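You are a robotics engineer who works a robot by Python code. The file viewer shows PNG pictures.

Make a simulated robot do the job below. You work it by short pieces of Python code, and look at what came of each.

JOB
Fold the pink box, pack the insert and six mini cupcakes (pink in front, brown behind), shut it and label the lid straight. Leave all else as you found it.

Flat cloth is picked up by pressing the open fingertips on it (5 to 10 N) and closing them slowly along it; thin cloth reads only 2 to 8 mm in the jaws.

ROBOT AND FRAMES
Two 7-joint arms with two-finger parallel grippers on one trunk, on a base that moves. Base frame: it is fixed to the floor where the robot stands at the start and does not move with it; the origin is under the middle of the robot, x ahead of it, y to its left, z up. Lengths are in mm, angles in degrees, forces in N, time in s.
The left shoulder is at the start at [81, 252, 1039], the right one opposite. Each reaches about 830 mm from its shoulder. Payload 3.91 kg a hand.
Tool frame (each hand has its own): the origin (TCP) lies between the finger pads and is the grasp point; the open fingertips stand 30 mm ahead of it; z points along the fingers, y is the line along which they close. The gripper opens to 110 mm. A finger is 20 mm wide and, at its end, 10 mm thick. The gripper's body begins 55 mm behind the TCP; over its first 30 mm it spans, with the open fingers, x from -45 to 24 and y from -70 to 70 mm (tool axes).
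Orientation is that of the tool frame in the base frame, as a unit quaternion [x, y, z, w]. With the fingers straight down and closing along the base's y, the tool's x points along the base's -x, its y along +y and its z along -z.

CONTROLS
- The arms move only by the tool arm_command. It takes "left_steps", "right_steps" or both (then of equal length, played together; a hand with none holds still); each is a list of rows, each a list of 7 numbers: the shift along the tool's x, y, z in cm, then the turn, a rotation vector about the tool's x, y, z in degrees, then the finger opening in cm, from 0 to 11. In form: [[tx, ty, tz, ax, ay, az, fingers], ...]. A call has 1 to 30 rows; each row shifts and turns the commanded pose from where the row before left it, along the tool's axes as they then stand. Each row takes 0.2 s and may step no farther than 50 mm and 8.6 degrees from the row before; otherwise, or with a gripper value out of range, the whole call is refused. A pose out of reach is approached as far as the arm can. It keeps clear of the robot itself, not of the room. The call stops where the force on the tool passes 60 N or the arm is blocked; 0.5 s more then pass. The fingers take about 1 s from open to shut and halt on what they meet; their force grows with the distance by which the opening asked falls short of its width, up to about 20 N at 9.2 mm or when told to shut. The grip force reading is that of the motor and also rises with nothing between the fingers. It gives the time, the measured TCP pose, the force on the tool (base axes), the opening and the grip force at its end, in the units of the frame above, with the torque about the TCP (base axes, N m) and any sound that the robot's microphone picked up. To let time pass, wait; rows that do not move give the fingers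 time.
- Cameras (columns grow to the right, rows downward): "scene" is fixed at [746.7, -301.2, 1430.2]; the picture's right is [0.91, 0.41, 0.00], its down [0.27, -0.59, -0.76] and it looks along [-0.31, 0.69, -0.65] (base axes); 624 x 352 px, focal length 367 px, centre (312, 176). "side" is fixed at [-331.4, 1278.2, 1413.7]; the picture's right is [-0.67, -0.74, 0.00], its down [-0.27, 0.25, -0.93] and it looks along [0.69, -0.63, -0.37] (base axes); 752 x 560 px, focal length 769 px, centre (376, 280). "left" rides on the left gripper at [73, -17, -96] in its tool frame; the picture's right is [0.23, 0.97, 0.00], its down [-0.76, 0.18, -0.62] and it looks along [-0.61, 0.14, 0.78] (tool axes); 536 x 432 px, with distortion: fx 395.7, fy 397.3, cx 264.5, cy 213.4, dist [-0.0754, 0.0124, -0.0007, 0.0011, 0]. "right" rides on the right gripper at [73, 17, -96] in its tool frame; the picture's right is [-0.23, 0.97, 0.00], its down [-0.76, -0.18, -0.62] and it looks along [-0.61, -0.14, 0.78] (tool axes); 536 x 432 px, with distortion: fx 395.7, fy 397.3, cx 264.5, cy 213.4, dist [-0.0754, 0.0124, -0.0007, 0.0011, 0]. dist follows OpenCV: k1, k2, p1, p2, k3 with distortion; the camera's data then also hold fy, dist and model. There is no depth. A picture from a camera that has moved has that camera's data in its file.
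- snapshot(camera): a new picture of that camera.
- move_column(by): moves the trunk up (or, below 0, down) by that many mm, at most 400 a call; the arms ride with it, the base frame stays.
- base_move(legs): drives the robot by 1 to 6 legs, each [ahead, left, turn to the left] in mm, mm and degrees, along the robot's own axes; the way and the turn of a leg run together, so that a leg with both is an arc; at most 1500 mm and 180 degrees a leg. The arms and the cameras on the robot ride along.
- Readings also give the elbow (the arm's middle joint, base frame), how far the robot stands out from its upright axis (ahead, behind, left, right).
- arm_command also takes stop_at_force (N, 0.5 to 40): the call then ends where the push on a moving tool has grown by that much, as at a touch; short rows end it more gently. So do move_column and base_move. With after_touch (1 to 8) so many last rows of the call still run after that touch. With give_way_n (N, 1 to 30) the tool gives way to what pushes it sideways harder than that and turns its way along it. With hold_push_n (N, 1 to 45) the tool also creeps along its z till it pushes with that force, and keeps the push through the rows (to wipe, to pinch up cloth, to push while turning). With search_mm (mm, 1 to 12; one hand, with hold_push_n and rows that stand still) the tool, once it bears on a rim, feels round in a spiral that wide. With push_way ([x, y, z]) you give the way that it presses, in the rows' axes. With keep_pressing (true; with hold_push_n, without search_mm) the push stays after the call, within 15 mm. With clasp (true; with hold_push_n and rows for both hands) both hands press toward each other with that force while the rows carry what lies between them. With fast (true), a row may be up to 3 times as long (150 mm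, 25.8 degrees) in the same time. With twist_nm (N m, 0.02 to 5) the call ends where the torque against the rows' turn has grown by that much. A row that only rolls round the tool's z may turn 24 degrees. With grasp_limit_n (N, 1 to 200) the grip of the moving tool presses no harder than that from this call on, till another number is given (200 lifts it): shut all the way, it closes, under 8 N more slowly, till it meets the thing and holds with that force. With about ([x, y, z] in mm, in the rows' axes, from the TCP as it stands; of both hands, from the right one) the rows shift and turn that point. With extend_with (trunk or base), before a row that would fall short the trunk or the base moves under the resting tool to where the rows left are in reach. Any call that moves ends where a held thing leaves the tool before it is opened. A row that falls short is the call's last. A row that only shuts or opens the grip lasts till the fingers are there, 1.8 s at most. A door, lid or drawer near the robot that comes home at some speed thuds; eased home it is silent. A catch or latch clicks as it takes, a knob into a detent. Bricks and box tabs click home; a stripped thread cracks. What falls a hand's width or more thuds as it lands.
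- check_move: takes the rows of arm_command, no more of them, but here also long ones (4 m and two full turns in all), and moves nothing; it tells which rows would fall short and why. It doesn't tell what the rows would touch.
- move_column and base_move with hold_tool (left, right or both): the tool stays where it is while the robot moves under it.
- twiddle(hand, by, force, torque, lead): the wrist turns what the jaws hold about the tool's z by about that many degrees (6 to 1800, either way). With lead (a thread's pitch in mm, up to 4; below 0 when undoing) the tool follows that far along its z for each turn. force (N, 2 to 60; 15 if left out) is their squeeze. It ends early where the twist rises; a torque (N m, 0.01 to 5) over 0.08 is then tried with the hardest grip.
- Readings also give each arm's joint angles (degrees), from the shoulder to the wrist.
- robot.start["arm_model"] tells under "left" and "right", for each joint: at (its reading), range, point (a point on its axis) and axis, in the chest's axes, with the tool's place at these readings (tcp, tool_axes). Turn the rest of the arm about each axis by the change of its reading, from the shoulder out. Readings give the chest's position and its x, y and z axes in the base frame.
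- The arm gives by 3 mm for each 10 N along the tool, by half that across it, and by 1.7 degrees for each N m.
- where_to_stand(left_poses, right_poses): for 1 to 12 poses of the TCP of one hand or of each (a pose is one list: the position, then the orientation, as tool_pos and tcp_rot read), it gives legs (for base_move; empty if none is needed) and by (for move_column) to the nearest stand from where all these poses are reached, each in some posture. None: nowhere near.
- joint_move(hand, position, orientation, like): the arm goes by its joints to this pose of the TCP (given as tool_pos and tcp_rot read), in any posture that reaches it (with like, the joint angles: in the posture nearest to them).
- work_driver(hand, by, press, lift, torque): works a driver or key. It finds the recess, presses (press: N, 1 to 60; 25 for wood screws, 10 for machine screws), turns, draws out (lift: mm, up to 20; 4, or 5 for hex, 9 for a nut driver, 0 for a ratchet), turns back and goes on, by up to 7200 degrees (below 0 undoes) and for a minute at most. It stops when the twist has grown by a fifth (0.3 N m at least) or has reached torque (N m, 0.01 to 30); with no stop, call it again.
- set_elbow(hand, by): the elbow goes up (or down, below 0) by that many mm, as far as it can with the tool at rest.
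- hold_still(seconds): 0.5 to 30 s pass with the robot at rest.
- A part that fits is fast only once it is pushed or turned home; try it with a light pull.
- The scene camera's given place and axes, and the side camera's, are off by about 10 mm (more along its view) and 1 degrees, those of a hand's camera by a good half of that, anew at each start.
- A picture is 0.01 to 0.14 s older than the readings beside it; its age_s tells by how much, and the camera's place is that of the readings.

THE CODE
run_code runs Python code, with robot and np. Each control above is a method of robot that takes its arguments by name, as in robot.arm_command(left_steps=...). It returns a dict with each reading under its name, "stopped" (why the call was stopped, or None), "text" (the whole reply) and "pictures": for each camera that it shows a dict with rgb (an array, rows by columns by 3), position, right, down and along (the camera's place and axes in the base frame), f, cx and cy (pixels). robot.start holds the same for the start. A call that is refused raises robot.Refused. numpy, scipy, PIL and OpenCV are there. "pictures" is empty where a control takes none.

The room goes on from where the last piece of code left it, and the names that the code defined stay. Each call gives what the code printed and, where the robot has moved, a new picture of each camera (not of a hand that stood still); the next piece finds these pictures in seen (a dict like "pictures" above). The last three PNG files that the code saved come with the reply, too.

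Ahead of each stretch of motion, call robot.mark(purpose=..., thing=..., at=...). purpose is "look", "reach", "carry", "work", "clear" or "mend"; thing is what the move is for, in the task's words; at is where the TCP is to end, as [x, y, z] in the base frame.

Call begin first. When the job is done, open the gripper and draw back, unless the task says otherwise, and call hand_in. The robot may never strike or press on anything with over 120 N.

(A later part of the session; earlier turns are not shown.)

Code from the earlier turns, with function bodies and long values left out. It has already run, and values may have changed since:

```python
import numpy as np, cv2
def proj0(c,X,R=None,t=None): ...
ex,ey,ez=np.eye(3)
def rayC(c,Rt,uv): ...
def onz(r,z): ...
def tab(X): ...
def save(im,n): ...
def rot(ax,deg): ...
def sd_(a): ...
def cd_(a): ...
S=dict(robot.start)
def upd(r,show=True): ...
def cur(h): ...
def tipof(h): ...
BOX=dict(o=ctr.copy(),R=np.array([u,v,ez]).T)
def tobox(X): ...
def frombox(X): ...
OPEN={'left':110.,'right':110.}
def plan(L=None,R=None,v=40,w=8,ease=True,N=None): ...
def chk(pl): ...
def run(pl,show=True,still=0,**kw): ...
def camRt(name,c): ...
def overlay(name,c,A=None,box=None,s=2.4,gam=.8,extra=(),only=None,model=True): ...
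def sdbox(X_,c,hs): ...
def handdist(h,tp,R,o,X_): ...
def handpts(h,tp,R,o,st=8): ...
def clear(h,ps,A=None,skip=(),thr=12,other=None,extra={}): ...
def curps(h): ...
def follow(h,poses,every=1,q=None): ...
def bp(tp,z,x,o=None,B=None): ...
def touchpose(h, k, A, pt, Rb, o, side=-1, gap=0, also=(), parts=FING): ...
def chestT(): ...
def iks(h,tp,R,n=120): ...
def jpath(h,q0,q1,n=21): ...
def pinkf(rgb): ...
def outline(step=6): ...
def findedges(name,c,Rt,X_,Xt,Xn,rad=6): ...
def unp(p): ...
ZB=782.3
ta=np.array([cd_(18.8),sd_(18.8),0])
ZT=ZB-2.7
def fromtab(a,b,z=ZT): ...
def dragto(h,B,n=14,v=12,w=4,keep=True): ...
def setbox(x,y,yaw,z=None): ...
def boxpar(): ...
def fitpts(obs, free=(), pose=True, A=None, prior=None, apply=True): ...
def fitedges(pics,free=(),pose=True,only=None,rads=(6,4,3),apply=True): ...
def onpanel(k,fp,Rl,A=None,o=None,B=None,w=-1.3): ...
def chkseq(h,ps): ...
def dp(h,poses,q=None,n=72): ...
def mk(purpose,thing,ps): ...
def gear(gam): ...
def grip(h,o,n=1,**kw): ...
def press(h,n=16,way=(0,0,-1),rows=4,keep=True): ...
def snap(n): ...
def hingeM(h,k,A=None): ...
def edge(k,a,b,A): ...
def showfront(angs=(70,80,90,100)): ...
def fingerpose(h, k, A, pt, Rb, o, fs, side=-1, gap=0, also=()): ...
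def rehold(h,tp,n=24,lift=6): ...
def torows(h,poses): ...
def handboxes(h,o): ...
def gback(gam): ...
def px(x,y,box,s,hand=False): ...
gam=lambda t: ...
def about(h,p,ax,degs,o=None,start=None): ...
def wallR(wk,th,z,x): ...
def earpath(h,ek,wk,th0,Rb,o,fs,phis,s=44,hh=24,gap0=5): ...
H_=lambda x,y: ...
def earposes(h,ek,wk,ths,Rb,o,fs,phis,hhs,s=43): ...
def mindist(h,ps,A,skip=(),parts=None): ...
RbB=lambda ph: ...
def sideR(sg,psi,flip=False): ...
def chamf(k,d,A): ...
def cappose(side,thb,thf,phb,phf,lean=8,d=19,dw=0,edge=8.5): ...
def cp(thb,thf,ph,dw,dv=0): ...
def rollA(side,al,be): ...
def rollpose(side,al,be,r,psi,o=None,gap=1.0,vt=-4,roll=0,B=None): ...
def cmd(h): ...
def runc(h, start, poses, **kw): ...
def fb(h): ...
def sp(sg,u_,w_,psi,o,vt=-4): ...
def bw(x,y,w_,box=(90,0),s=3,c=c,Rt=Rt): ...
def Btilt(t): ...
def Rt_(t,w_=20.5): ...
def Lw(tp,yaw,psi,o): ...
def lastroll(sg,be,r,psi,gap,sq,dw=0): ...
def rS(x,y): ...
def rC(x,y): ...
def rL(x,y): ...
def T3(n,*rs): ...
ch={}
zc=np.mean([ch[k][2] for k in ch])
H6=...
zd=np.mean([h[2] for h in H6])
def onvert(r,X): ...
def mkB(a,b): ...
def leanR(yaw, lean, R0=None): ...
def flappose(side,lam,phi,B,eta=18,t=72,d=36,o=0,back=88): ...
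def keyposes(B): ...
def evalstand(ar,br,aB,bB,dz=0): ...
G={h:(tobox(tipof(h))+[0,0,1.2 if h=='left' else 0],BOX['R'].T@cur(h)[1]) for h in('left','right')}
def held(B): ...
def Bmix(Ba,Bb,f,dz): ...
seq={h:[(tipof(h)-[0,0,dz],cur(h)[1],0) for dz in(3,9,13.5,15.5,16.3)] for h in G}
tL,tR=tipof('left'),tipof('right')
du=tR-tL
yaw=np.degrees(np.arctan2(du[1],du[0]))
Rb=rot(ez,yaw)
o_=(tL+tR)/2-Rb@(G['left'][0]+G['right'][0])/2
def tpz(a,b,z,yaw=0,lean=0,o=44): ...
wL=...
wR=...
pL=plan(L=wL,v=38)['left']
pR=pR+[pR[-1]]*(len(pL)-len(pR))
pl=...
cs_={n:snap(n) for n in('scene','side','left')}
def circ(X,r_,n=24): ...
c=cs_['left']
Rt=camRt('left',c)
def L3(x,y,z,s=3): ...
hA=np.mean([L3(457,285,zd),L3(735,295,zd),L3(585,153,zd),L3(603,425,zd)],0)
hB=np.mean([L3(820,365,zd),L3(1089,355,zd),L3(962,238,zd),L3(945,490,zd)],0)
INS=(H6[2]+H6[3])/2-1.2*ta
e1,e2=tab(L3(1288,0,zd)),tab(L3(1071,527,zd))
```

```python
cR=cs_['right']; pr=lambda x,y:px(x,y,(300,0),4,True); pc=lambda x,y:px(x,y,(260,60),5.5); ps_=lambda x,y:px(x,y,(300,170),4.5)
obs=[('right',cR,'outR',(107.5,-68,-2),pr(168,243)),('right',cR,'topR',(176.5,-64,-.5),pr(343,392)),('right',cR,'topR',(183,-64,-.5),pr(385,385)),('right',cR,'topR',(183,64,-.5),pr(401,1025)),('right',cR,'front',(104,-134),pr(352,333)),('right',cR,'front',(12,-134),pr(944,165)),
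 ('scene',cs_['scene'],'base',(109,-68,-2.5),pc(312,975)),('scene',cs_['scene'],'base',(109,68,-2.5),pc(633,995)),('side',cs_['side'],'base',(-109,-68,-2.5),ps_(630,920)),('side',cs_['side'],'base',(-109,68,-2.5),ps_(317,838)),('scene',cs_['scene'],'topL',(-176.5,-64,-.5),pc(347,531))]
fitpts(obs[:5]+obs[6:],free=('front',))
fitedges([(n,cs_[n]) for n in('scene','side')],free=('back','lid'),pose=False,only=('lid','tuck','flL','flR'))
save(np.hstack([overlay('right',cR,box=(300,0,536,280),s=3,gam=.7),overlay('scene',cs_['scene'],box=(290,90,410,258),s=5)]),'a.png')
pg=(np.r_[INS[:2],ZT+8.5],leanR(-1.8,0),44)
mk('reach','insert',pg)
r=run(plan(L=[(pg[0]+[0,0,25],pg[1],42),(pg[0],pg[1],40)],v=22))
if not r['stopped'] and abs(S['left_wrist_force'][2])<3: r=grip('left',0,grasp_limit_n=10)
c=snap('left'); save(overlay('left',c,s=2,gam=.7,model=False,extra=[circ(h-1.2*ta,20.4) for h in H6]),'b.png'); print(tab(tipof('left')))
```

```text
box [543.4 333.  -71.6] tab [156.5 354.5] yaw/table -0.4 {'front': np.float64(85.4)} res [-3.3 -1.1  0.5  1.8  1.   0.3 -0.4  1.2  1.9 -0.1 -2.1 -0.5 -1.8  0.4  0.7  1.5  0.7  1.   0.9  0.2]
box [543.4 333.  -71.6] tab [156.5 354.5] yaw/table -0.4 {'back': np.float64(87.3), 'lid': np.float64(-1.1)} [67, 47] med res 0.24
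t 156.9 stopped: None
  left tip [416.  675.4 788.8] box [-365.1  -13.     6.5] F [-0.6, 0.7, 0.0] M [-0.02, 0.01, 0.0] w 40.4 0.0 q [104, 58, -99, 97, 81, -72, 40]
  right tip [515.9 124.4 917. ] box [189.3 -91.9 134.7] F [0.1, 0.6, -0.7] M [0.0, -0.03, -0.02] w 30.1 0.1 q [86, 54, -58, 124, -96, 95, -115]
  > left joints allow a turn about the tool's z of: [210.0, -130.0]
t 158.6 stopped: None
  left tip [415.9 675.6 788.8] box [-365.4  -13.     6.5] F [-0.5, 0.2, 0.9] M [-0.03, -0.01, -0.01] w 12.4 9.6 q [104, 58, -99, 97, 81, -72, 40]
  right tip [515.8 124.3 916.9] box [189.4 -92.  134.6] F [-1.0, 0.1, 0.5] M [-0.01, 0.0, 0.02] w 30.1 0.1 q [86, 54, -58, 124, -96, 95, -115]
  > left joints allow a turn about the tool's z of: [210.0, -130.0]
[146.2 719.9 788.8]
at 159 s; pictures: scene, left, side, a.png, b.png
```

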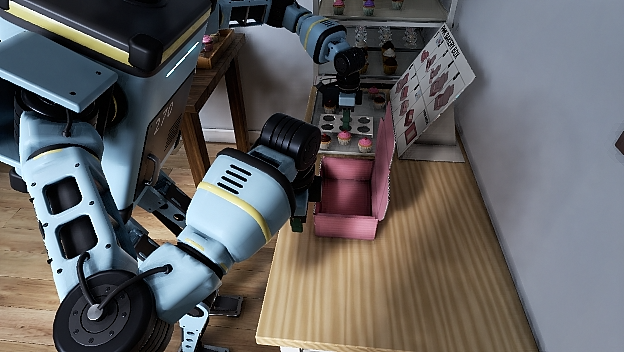

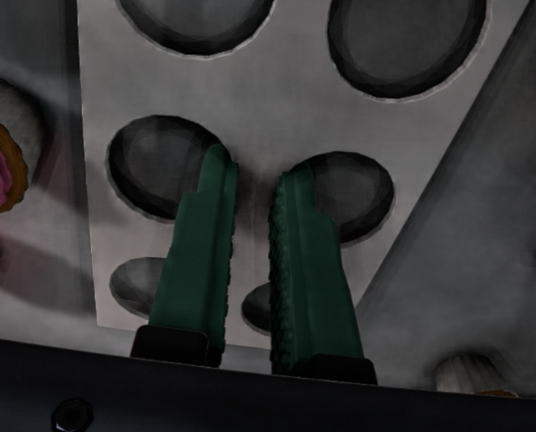

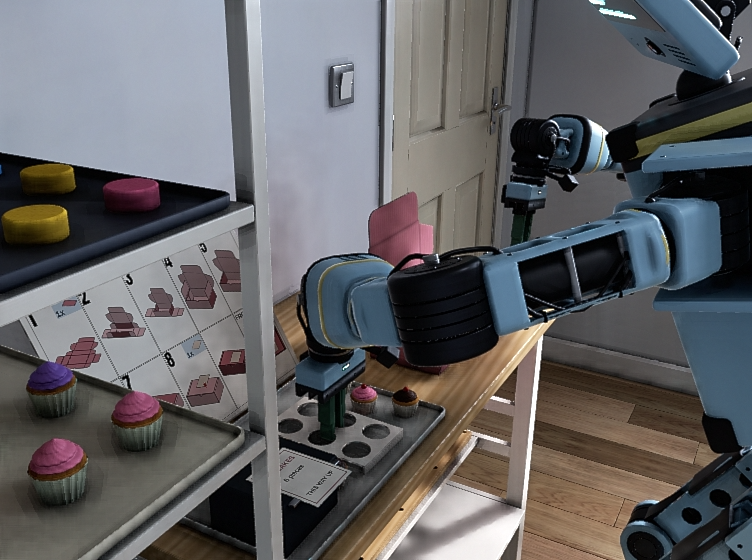

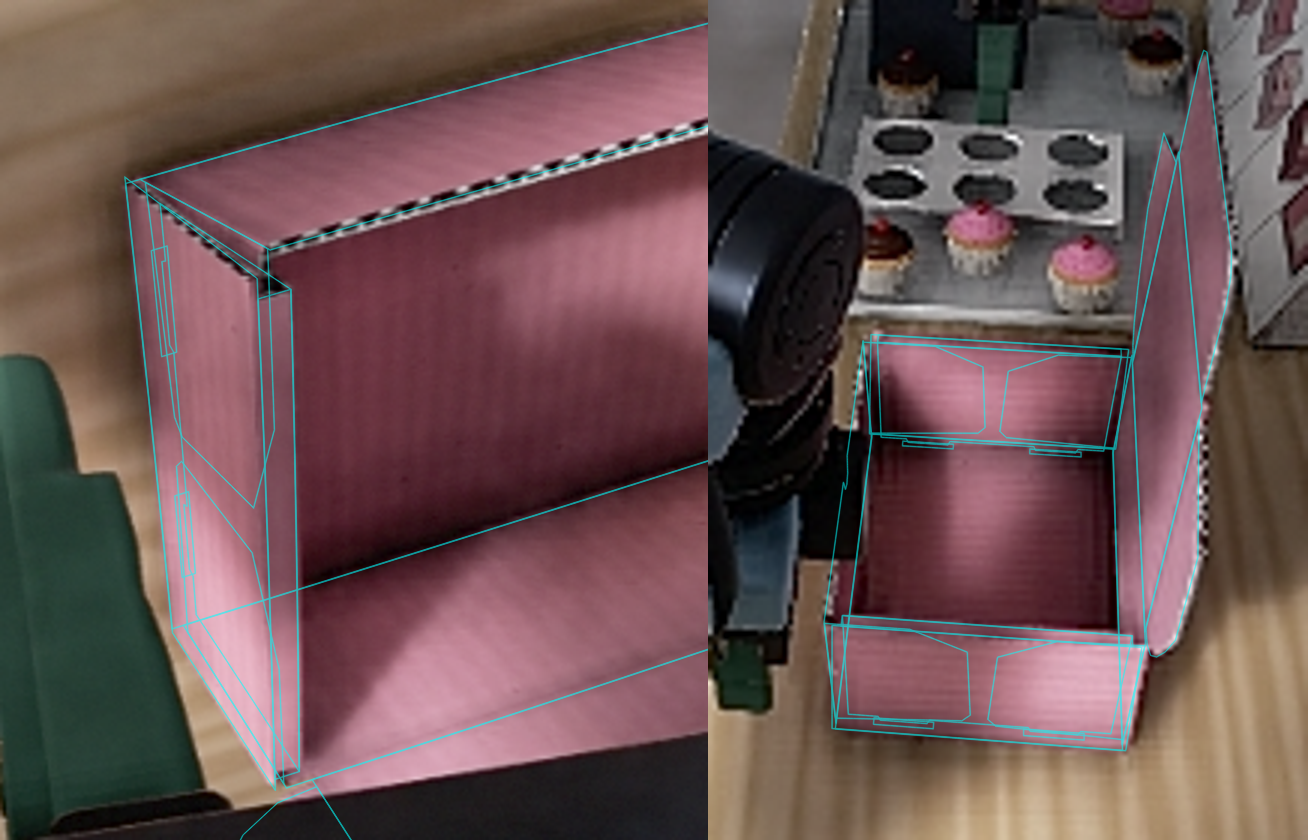

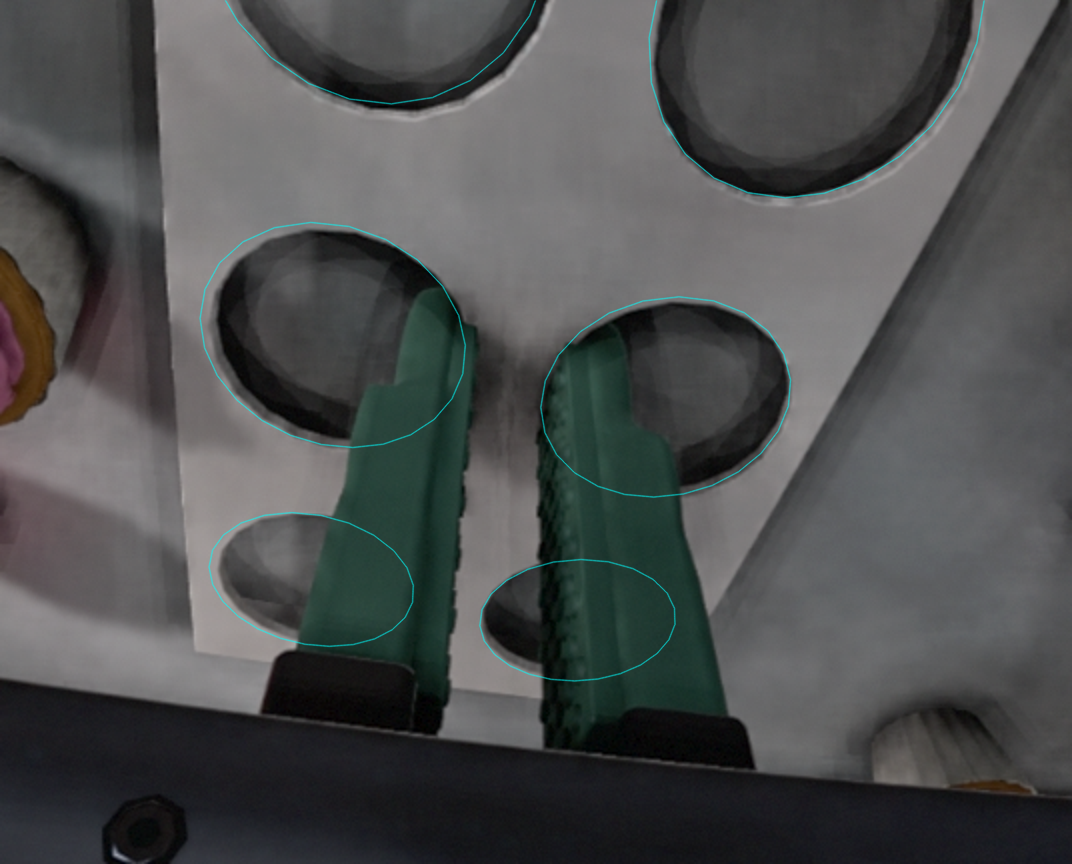

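```python
by=boxpar()[2]+90-18.8
pIns=(frombox((0,1.5,6.5)),leanR(-90+by,0),0)
wL=[tpz(146.2,719.9,40,-1.8,0,0),tpz(146,714,76,-6,0,0),tpz(146,668,98,-45,0,0),tpz(147,600,101,-80,0,0),tpz(149,510,101,-90+by,0,0),tpz(155,385,100,-90+by,0,0),(pIns[0]+[0,0,80],pIns[1],0)]
pl=plan(L=wL,v=36,w=8); print(len(pl['left']),[x for p in pl['left'] for x in clear('left',p,thr=10)])
mk('carry','insert',pIns)
if 'every row' in chk(pl)['text']: r=run(pl)
cs_={n:snap(n) for n in('scene','side','left')}
def insout(tp,R):
    o=tp+[0,0,9.5]; x,y=R[:,0],R[:,1]
    return [[o+sx*88*x+sy*54*y for sx,sy in((1,1),(1,-1),(-1,-1),(-1,1),(1,1))]]+[circ(o+i*58*x+j*27*y,20.4) for i in(-1,0,1) for j in(-1,1)]
e_=insout(tipof('left'),cur('left')[1])
save(overlay('left',cs_['left'],s=2,gam=.7,extra=e_),'a.png')
save(overlay('scene',cs_['scene'],box=(280,100,420,260),s=6,extra=e_),'b.png')
```

```text
20 []
check: every row is in reach
t 163.0 stopped: None
  left tip [547.  332.5 868.9] box [ 1.5  3.2 86.6] F [-0.6, 0.4, -0.6] M [0.02, -0.05, -0.08] w 12.4 9.6 q [112, 7, -96, 80, 88, -83, -17]
  right tip [515.8 124.4 916.9] box [189.3 -92.  134.6] F [0.3, 0.2, 0.0] M [-0.02, 0.02, 0.0] w 30.1 0.1 q [86, 54, -58, 124, -95, 95, -115]
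  > left joints allow a turn about the tool's z of: [150.0, -190.0]
at 163 s; pictures: scene, left, side, a.png, b.png
```

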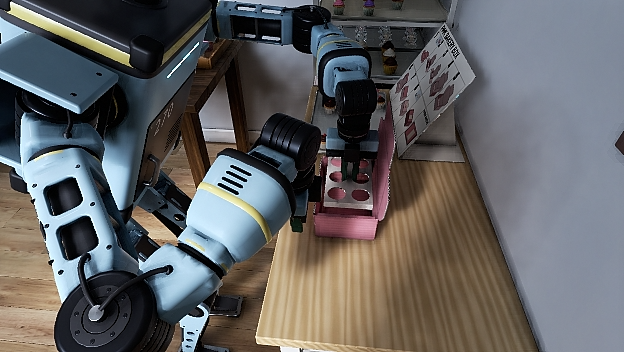

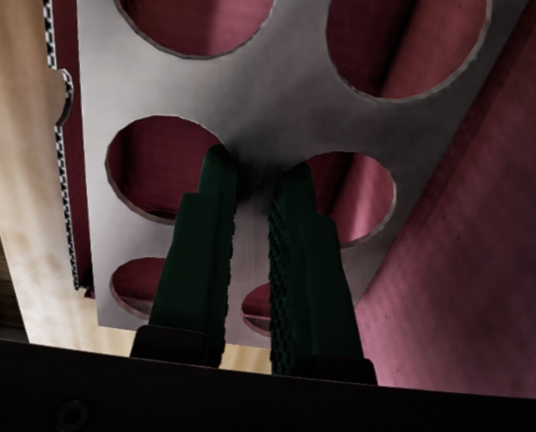

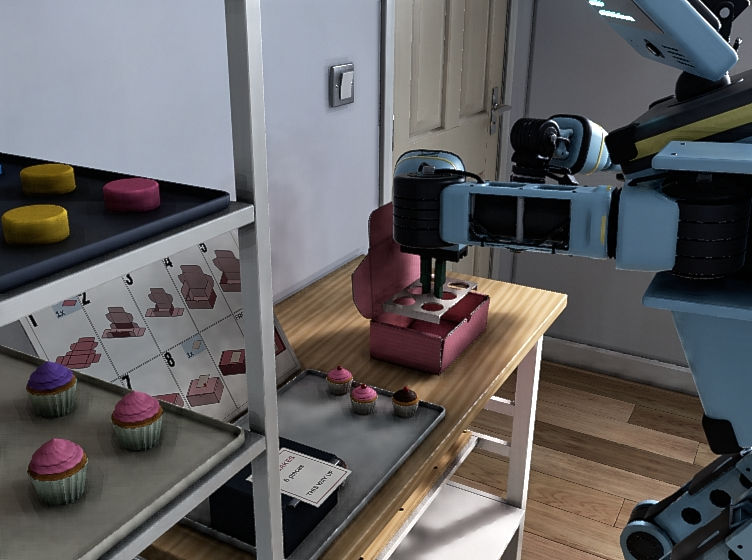

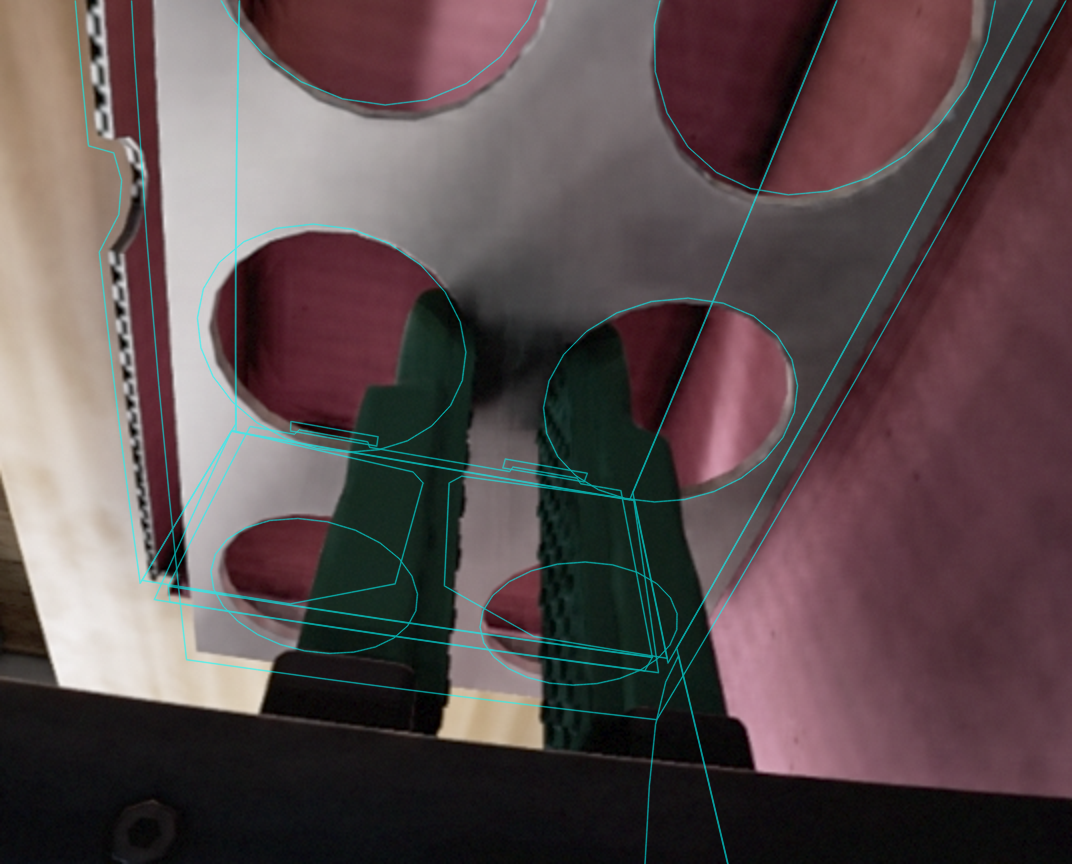

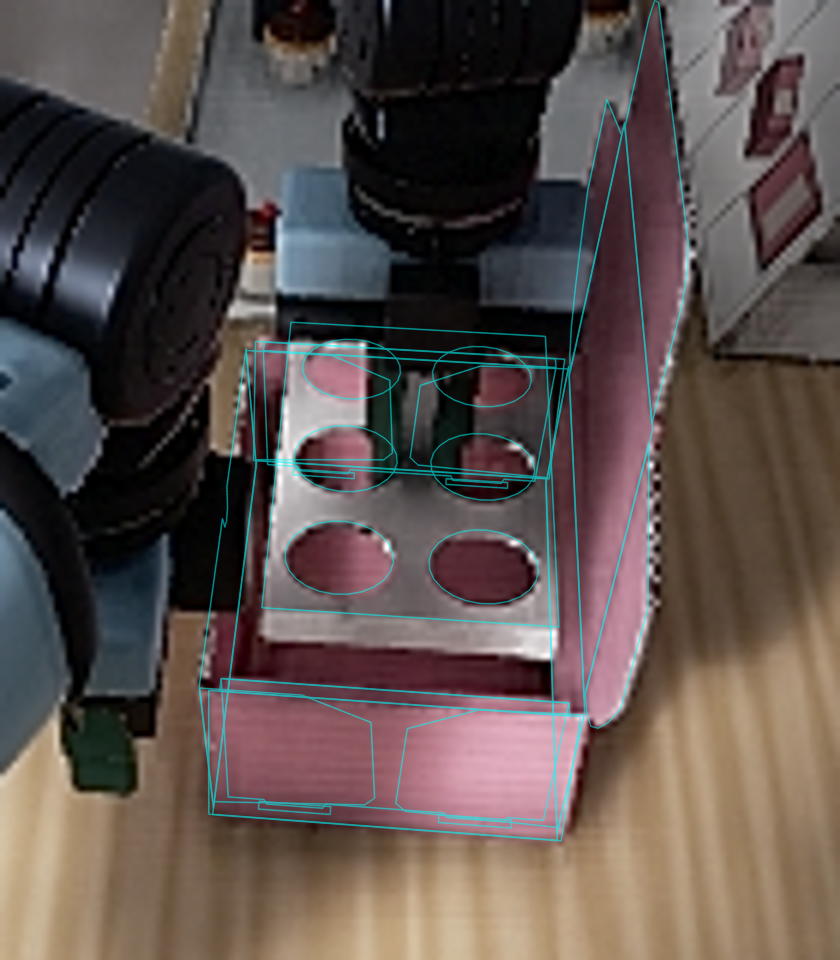

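```python
pIns=(frombox((-.5,3.5,6.3)),leanR(-90+by,0),0)
r=run(plan(L=[(pIns[0]+[0,0,50],pIns[1],0),(pIns[0]+[0,0,8],pIns[1],0)],v=22))
r=run({'left':[(pIns[0]+[0,0,3],pIns[1],0),pIns]})
IP=(tipof('left'),cur('left')[1]); print('insert at',tobox(IP[0]))
def cakepose(X,yaw,o,back=0):
    R=leanR(yaw,10); return (np.r_[X[:2],ZT+20.7]-back*R[:,2],R,o)
for k in ch: ch[k]=ch[k]-1.5*ta
ch['pA']=fromtab(143.9,631,zc); ch['bC']=fromtab(258.5,860.7,zc); ch['pC']=ch['pC']-2*ta
if abs(S['left_wrist_force'][2])<8:
    r=grip('left',34)
    c1=snap('left')
    hv=cakepose(ch['bB'],-90,62,48)
    wL=[(IP[0]+[0,0,40],IP[1],34),bp((-15,-2,92),(0,0,-1),(-1,0,0),36),tpz(135,480,108,-90,4,46),tpz(100,700,100,-90,10,62),tpz(88,805,82,-90,10,62),hv]
    pl=plan(L=wL,v=44); print(len(pl['left']),[x for p in pl['left'][2:] for x in clear('left',p,thr=8)])
    mk('reach','brown cupcake',cakepose(ch['bB'],-90,62))
    if 'every row' in chk(pl)['text']: r=run(pl)
    cs_={n:snap(n) for n in('scene','side','left')}
    e_=insout(*IP)
    def cakeout(X): return [circ(X,4),circ(np.r_[X[:2],ZT+25.6],21.2)]
    save(overlay('left',cs_['left'],s=2.5,gam=.7,extra=cakeout(ch['bB'])+e_),'a.png')
    save(np.hstack([overlay('scene',cs_['scene'],box=(290,130,410,250),s=7,extra=e_),overlay('left',c1,box=(50,0,536,420),s=2,gam=.6,extra=e_)]),'b.png')
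```

```text
t 164.5 stopped: None
  left tip [545.5 334.3 796.2] box [-0.6  2.4 13.9] F [-0.4, 0.0, -0.1] M [0.01, 0.0, 0.01] w 12.4 9.8 q [106, 6, -100, 76, 83, -77, -18]
  right tip [515.8 124.4 917. ] box [189.3 -92.  134.7] F [-0.5, 0.2, -0.3] M [0.03, -0.01, 0.05] w 30.1 0.0 q [86, 54, -58, 124, -95, 95, -115]
  > left joints allow a turn about the tool's z of: [150.0, -190.0]
t 165.3 stopped: None
  left tip [547.9 334.4 788.5] box [0.  4.7 6.2] F [0.0, 0.5, 0.2] M [0.01, -0.01, 0.03] w 12.4 9.9 q [105, 6, -100, 75, 83, -76, -20]
  right tip [515.8 124.3 916.9] box [189.4 -92.  134.6] F [-0.4, -0.7, 0.5] M [0.02, 0.02, 0.01] w 30.1 0.1 q [86, 54, -58, 124, -95, 95, -115]
  > left joints allow a turn about the tool's z of: [150.0, -190.0]
insert at [0.  4.7 6.2]
t 165.9 stopped: None
  left tip [547.8 334.3 788.4] box [0.1 4.5 6.1] F [0.2, -0.6, 0.1] M [-0.01, -0.01, 0.02] w 34.1 0.0 q [105, 6, -100, 75, 83, -76, -20]
  right tip [515.9 124.4 916.9] box [189.3 -91.9 134.6] F [1.4, 0.2, 1.1] M [-0.03, 0.02, 0.0] w 30.1 0.1 q [86, 54, -58, 124, -95, 95, -115]
  > left joints allow a turn about the tool's z of: [150.0, -190.0]
14 []
check: every row is in reach
t 169.3 stopped: None
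  left tip [326.9 754.5 850.6] box [-468.3  -72.6   68.3] F [1.0, 0.2, 0.5] M [-0.01, -0.02, 0.01] w 61.9 0.0 q [105, 80, -92, 101, 95, -74, -70]
  right tip [515.8 124.3 916.9] box [189.4 -92.  134.6] F [-0.1, 0.1, 0.2] M [0.0, -0.01, -0.01] w 30.1 0.0 q [86, 54, -58, 124, -95, 95, -115]
  > left joints allow a turn about the tool's z of: [100.0, -240.0]
at 169 s; pictures: scene, left, side, a.png, b.png
```

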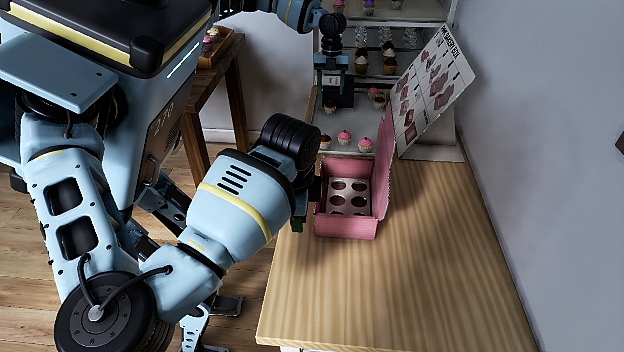

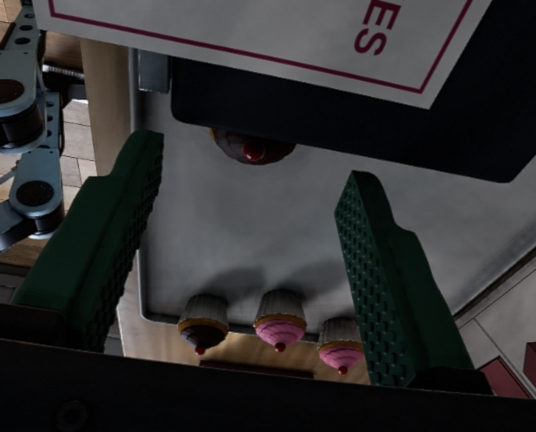

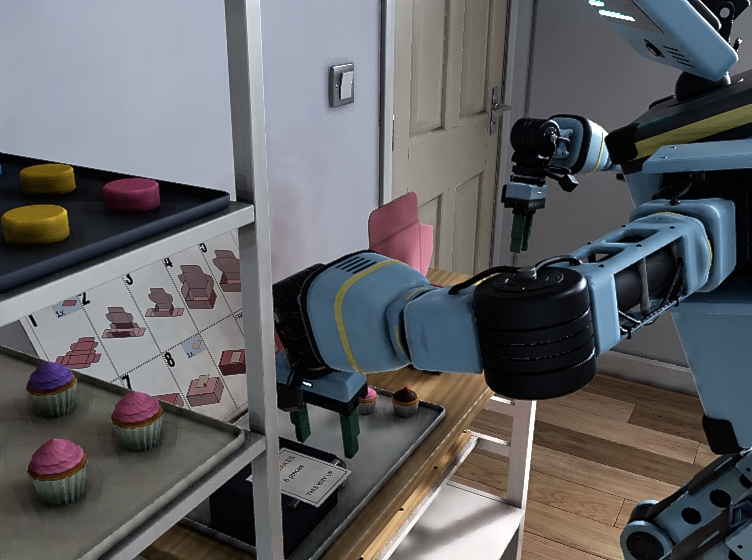

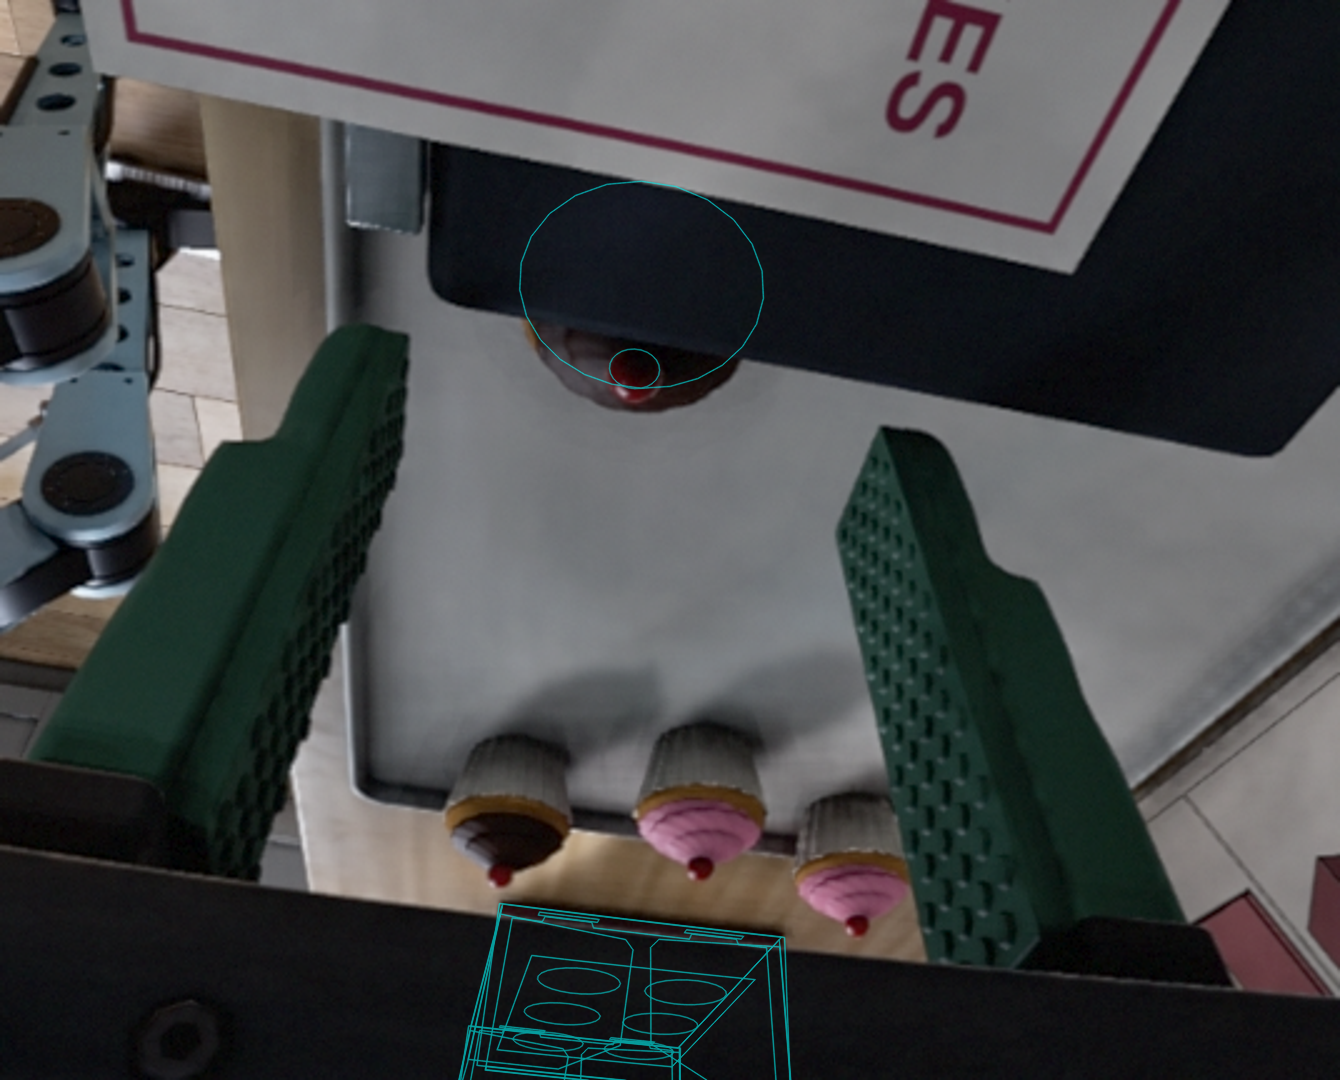

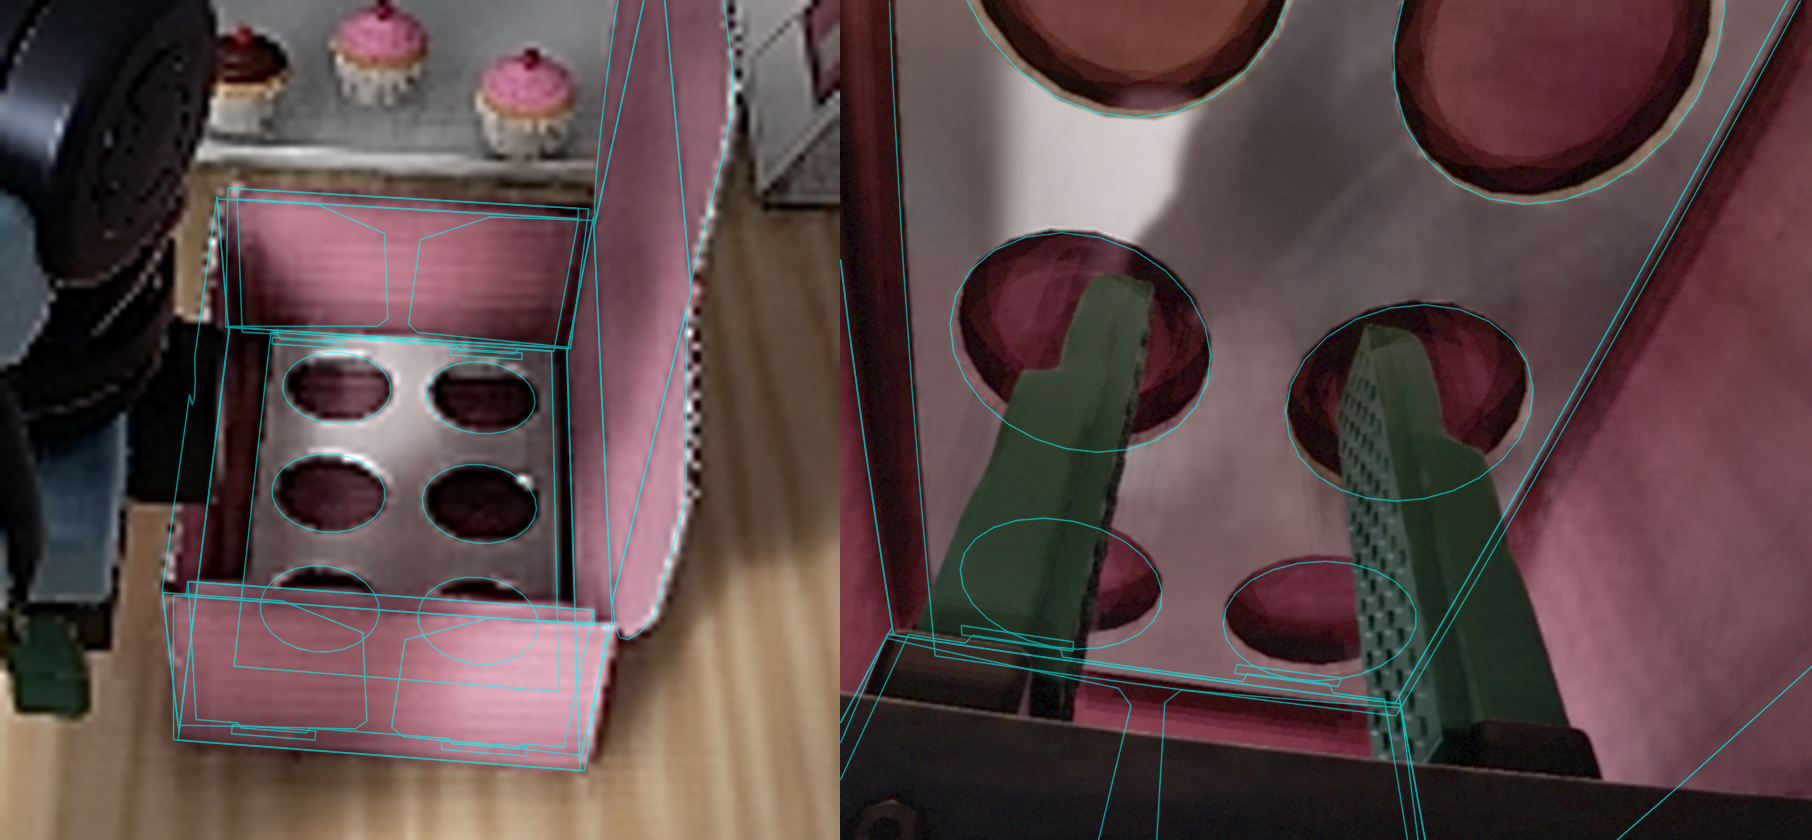

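```python
c=cs_['left']; Rt=camRt('left',c); cLab=c
X=onz(rayC(c,Rt,px(635,377,(0,0),2.5,True)),zc); print(tab(X)); ch['bB']=X
for k,p in(('bA',(501,876)),('pA',(700,868)),('pB',(856,926))): print(k,tab(onz(rayC(c,Rt,px(*p,(0,0),2.5,True)),zc)),tab(ch[k]))
def hole(i,j): return np.r_[(IP[0]+BOX['R']@[i*57.4-.3,j*26.8,0])[:2],ZB]
def putpose(i,j,w_,o=0,off=(0,0)): return (hole(i,j)+BOX['R']@[off[0],off[1],w_],leanR(by,10),o)
def pick(k,yaw):
    g=cakepose(ch[k],yaw,58); mk('reach',('brown' if k[0]=='b' else 'pink')+' cupcake',g)
    r=run(plan(L=[cakepose(ch[k],yaw,60,22),g],v=18),show=False)
    print('grasp err',(tab(tipof('left'))-tab(g[0])).round(1),S['left_wrist_force'])
    if r['stopped'] or np.linalg.norm(S['left_wrist_force'])>3: return False
    grip('left',0,grasp_limit_n=3); return 34<S['left_gripper_width']<46
if pick('bB',-90):
    cG=snap('left'); save(overlay('left',cG,s=2,gam=.6,model=False),'c.png')
    t0=tipof('left'); R0=cur('left')[1]
    wL=[(t0-30*R0[:,2]*[0,0,1],R0,0),tpz(90,800,88,-88,10,0),tpz(105,720,108,-55,10,0),tpz(128,590,112,-12,10,0),tpz(150,470,112,by,10,0),putpose(.5,.9,100),putpose(.95,1,72),putpose(1,1,43)]
    pl=plan(L=wL,v=42); print(len(pl['left']),[x for p in pl['left'] for x in clear('left',p,thr=7)])
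    mk('carry','brown cupcake',putpose(1,1,19))
    if 'every row' in chk(pl)['text']: r=run(pl)
    cs_={n:snap(n) for n in('scene','side','left')}
    tp=tipof('left'); e_=insout(*IP)+[circ(tp+[0,0,25.5],4),circ(tp+[0,0,5],21.2),circ(tp-[0,0,18],15.5)]
    save(overlay('left',cs_['left'],s=2.5,gam=.6,extra=e_),'a.png')
    save(overlay('scene',cs_['scene'],box=(290,130,410,250),s=7,extra=e_),'b.png'); print('err',tobox(tp)-tobox(putpose(1,1,43)[0]))
```

```text
[ 87.5 812.9 825.8]
bA [ 84.2 603.6 825.8] [ 84.4 605.3 825.6]
pA [143.4 629.1 825.8] [143.9 631.  825.8]
pB [206.4 596.5 825.8] [206.8 597.6 826. ]
grasp err [ 1.3  1.5 -1. ] [0.2, 0.5, 0.6]
t 172.1 stopped: None
  left tip [331.1 746.3 799.7] box [-459.2  -71.2   17.4] F [0.0, -0.1, 1.0] M [-0.01, -0.01, 0.01] w 41.8 2.9 q [103, 77, -98, 99, 93, -66, -70]
  right tip [515.9 124.3 916.9] box [189.4 -91.9 134.6] F [0.4, 0.8, 0.8] M [0.0, 0.0, -0.01] w 30.1 0.0 q [86, 54, -58, 124, -96, 95, -115]
  > left joints allow a turn about the tool's z of: [100.0, -240.0]
21 []
check: every row is in reach
t 176.8 stopped: None
  left tip [591.4 287.8 826.4] box [58.  31.3 44.1] F [0.1, 0.1, -0.3] M [0.0, 0.02, 0.0] w 41.8 2.6 q [106, -2, -96, 70, 73, -79, 75]
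  right tip [515.8 124.5 917.2] box [189.2 -91.9 134.9] F [0.1, -0.3, 0.1] M [-0.05, 0.02, 0.01] w 30.1 0.1 q [86, 54, -58, 124, -96, 95, -115]
  > left joints allow a turn about the tool's z of: [240.0, -100.0]
err [ 0.9 -0.2  1.1]
at 177 s; pictures: scene, left, side, c.png, a.png, b.png
```

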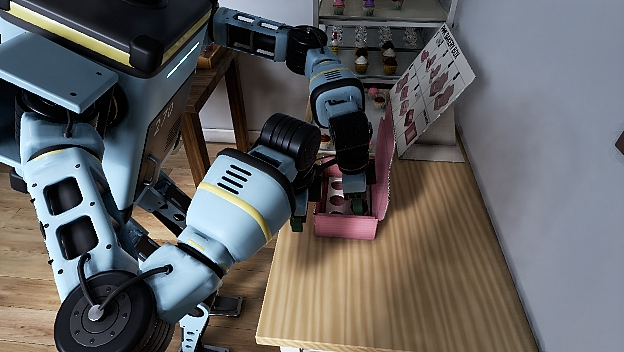

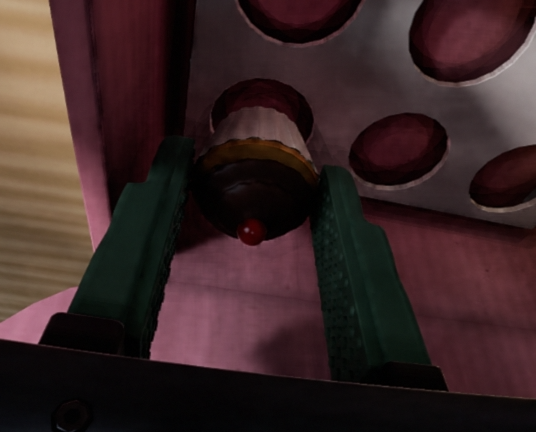

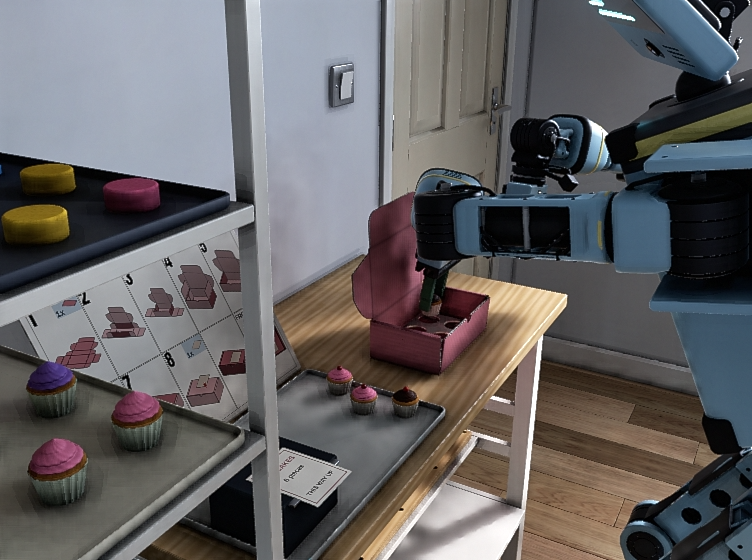

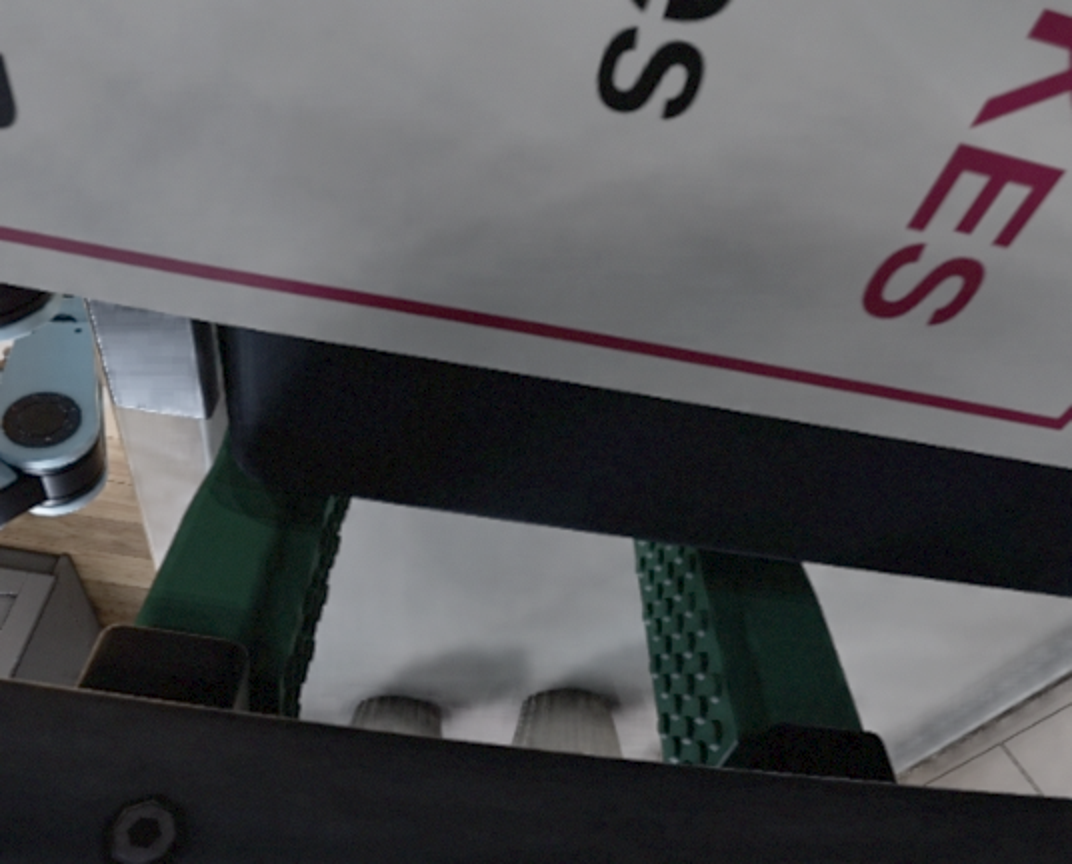

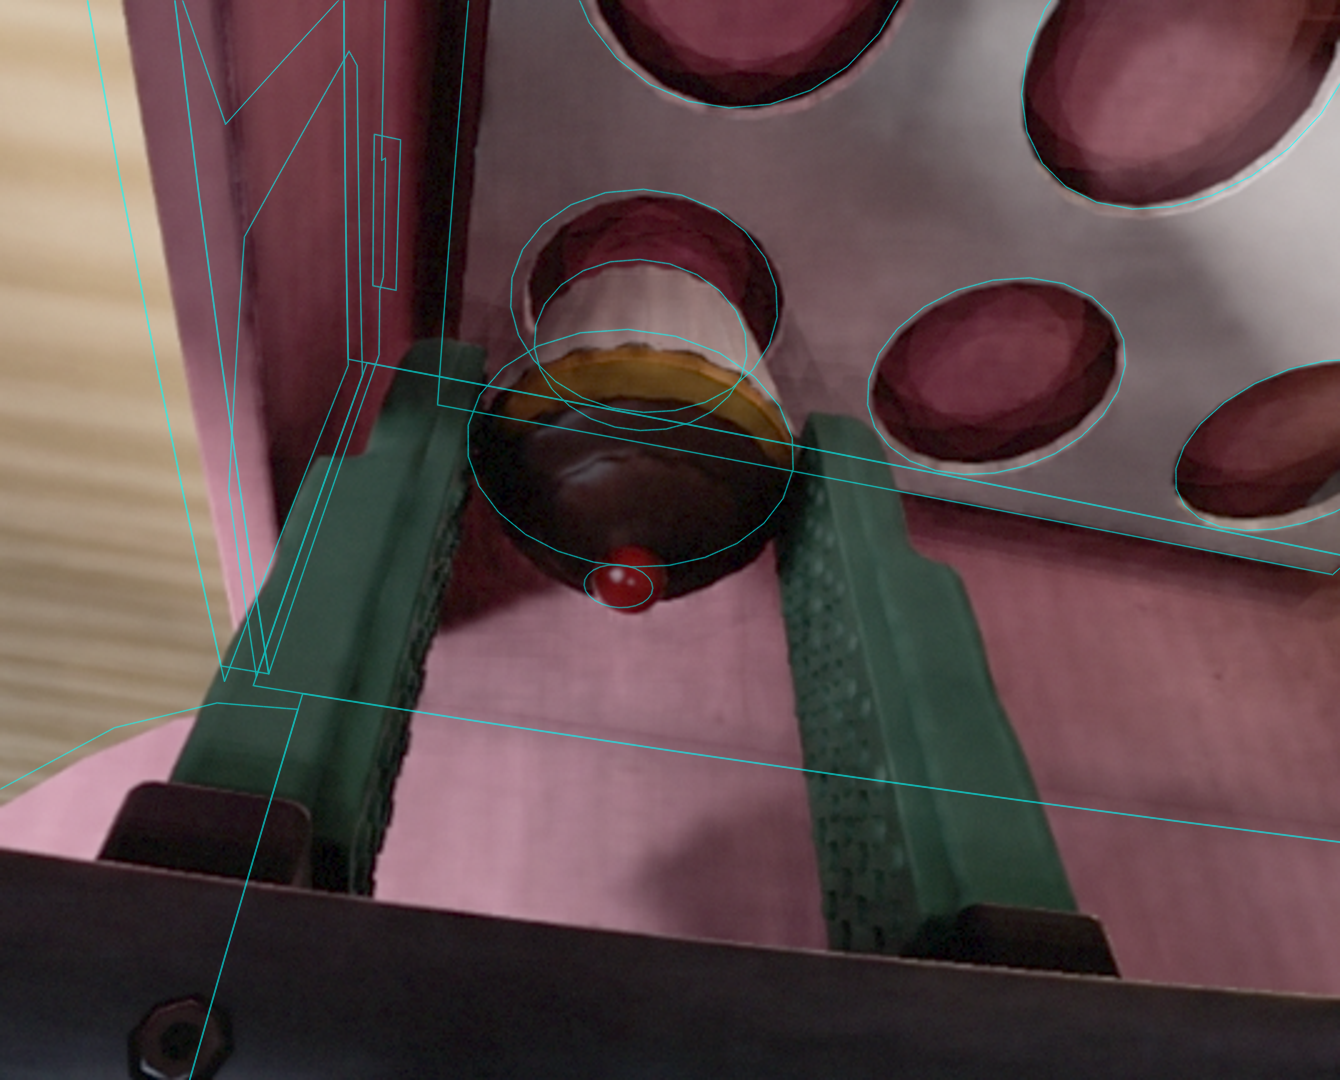

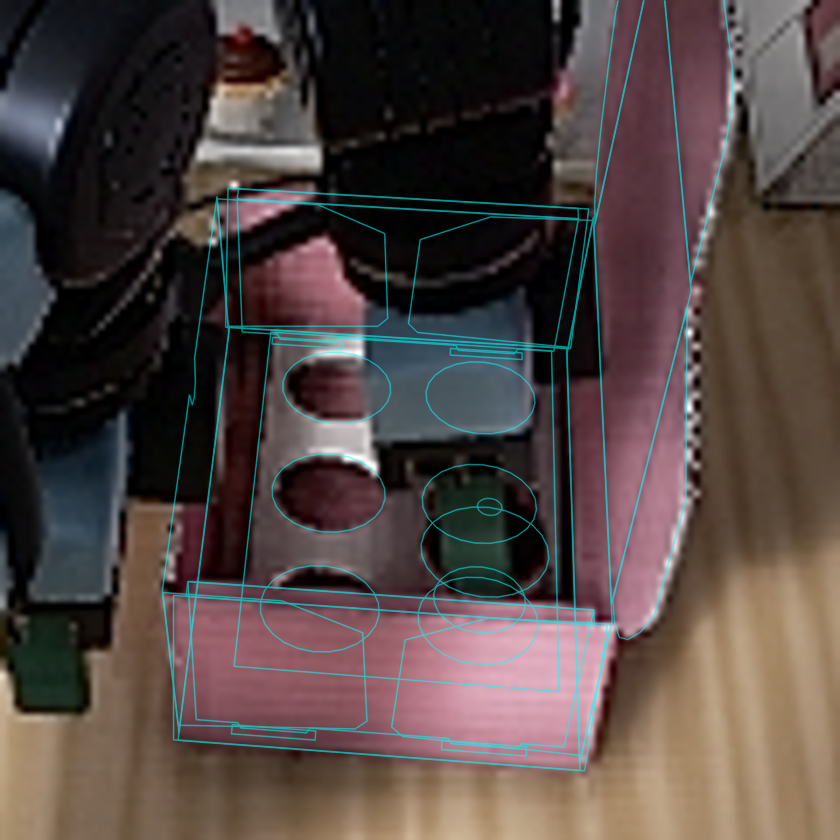

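```python
def put(i,j,w_=18.6,off=(0,0)):
    p=putpose(i,j,w_,0,off); t=tobox(tipof('left'))[2]
    r=run({'left':[putpose(i,j,w_+(t-w_)*f,0,off) for f in(.72,.38,.14,.03,0)]},show=False)
    print('put err',(tobox(tipof('left'))-tobox(p[0])).round(1),S['left_wrist_force'],S['left_gripper_width'],r['stopped'])
    if r['stopped'] or np.linalg.norm(S['left_wrist_force'])>4: return False
    r=robot.arm_command(left_steps=[[0,0,0,0,0,0,4.9]]); OPEN['left']=49.; upd(r,False); print([l for l in r['text'].split('\n') if 'heard' in l]); return True
def tohover(k,i,j):
    hv=cakepose(ch[k],0,62,48); t=tab(hv[0])
    wL=[putpose(i,j,50,49),putpose(i,j*.8,80,50),putpose(i-.7,j*.4,100,54)]
    if t[1]>700: wL+=[tpz(160,570,106,0,10,60),tpz((t[0]+160)/2+10,t[1]-130,102,0,10,62),tpz(t[0]-3,t[1]-22,86,0,10,62),hv]
    else: wL+=[tpz(min(t[0],160)*.6+60,515,102,0,10,60),tpz(t[0]-4,t[1]-18,86,0,10,62),hv]
    pl=plan(L=wL,v=44); print(len(pl['left']),[x for p in pl['left'] for x in clear('left',p,thr=4)])
    mk('reach',('brown' if k[0]=='b' else 'pink')+' cupcake',cakepose(ch[k],0,62))
    if 'every row' in chk(pl)['text']: return run(pl)
def cherry(c,X,rad=26):
    Rt=camRt('left',c); p=proj0(c,X,*Rt)[0]; im=c['rgb'].astype(float); x0,y0=int(p[0])-rad,int(p[1])-rad
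    sub=cv2.GaussianBlur(im,(0,0),.8)[max(y0,0):y0+2*rad,max(x0,0):x0+2*rad]; m=((sub[...,0]>2.6*sub[...,1]+8)&(sub[...,0]>2.0*sub[...,2]+8)&(sub[...,0]>38)).astype(np.uint8)
    n,lb,st,ce=cv2.connectedComponentsWithStats(m)
    if n<2: return None
    j=1+st[1:,4].argmax(); q=np.array([st[j,0]+(st[j,2]-1)/2+max(x0,0),st[j,1]+(st[j,3]-1)/2+max(y0,0)]); Y=onz(rayC(c,Rt,q),zc)
    print('cherry',q,st[j,2:].tolist(),'tab',tab(Y).round(1),'was',tab(X).round(1)); return Y
def lookcake(k):
    c=snap('left'); Y=cherry(c,ch[k])
    save(overlay('left',c,s=2,gam=.7,model=False,extra=cakeout(ch[k] if Y is None else Y)),'a.png'); return c,Y
if put(1,1):
    cP=snap('left'); tohover('bC',1,1); c,Y=lookcake('bC')
    save(np.hstack([overlay('scene',snap('scene'),box=(290,130,410,250),s=7,model=False),overlay('left',cP,box=(50,0,536,420),s=2,gam=.6,model=False)]),'b.png')
```

```text
put err [-1.5 -0.1  0.3] [0.6, -0.8, -0.6] 41.8 None
[]
17 ['fin-/inR 3']
check: every row is in reach
t 182.5 stopped: None
  left tip [466.9 842.4 848.8] box [-507.6   88.    66.5] F [0.3, -0.3, -1.3] M [0.01, 0.02, 0.04] w 62.0 0.1 q [106, 58, -91, 69, 86, -70, 12]
  right tip [515.8 124.3 917. ] box [189.4 -92.  134.7] F [0.4, -0.2, 0.8] M [0.01, 0.0, 0.02] w 30.1 0.0 q [86, 54, -58, 124, -96, 95, -115]
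  > left joints allow a turn about the tool's z of: [180.0, -160.0]
cherry [254.5 157.5] [22, 20, 299] tab [260.6 862.1 825.8] was [258.5 860.7 825.8]
at 182 s; pictures: scene, left, side, a.png, b.png
```

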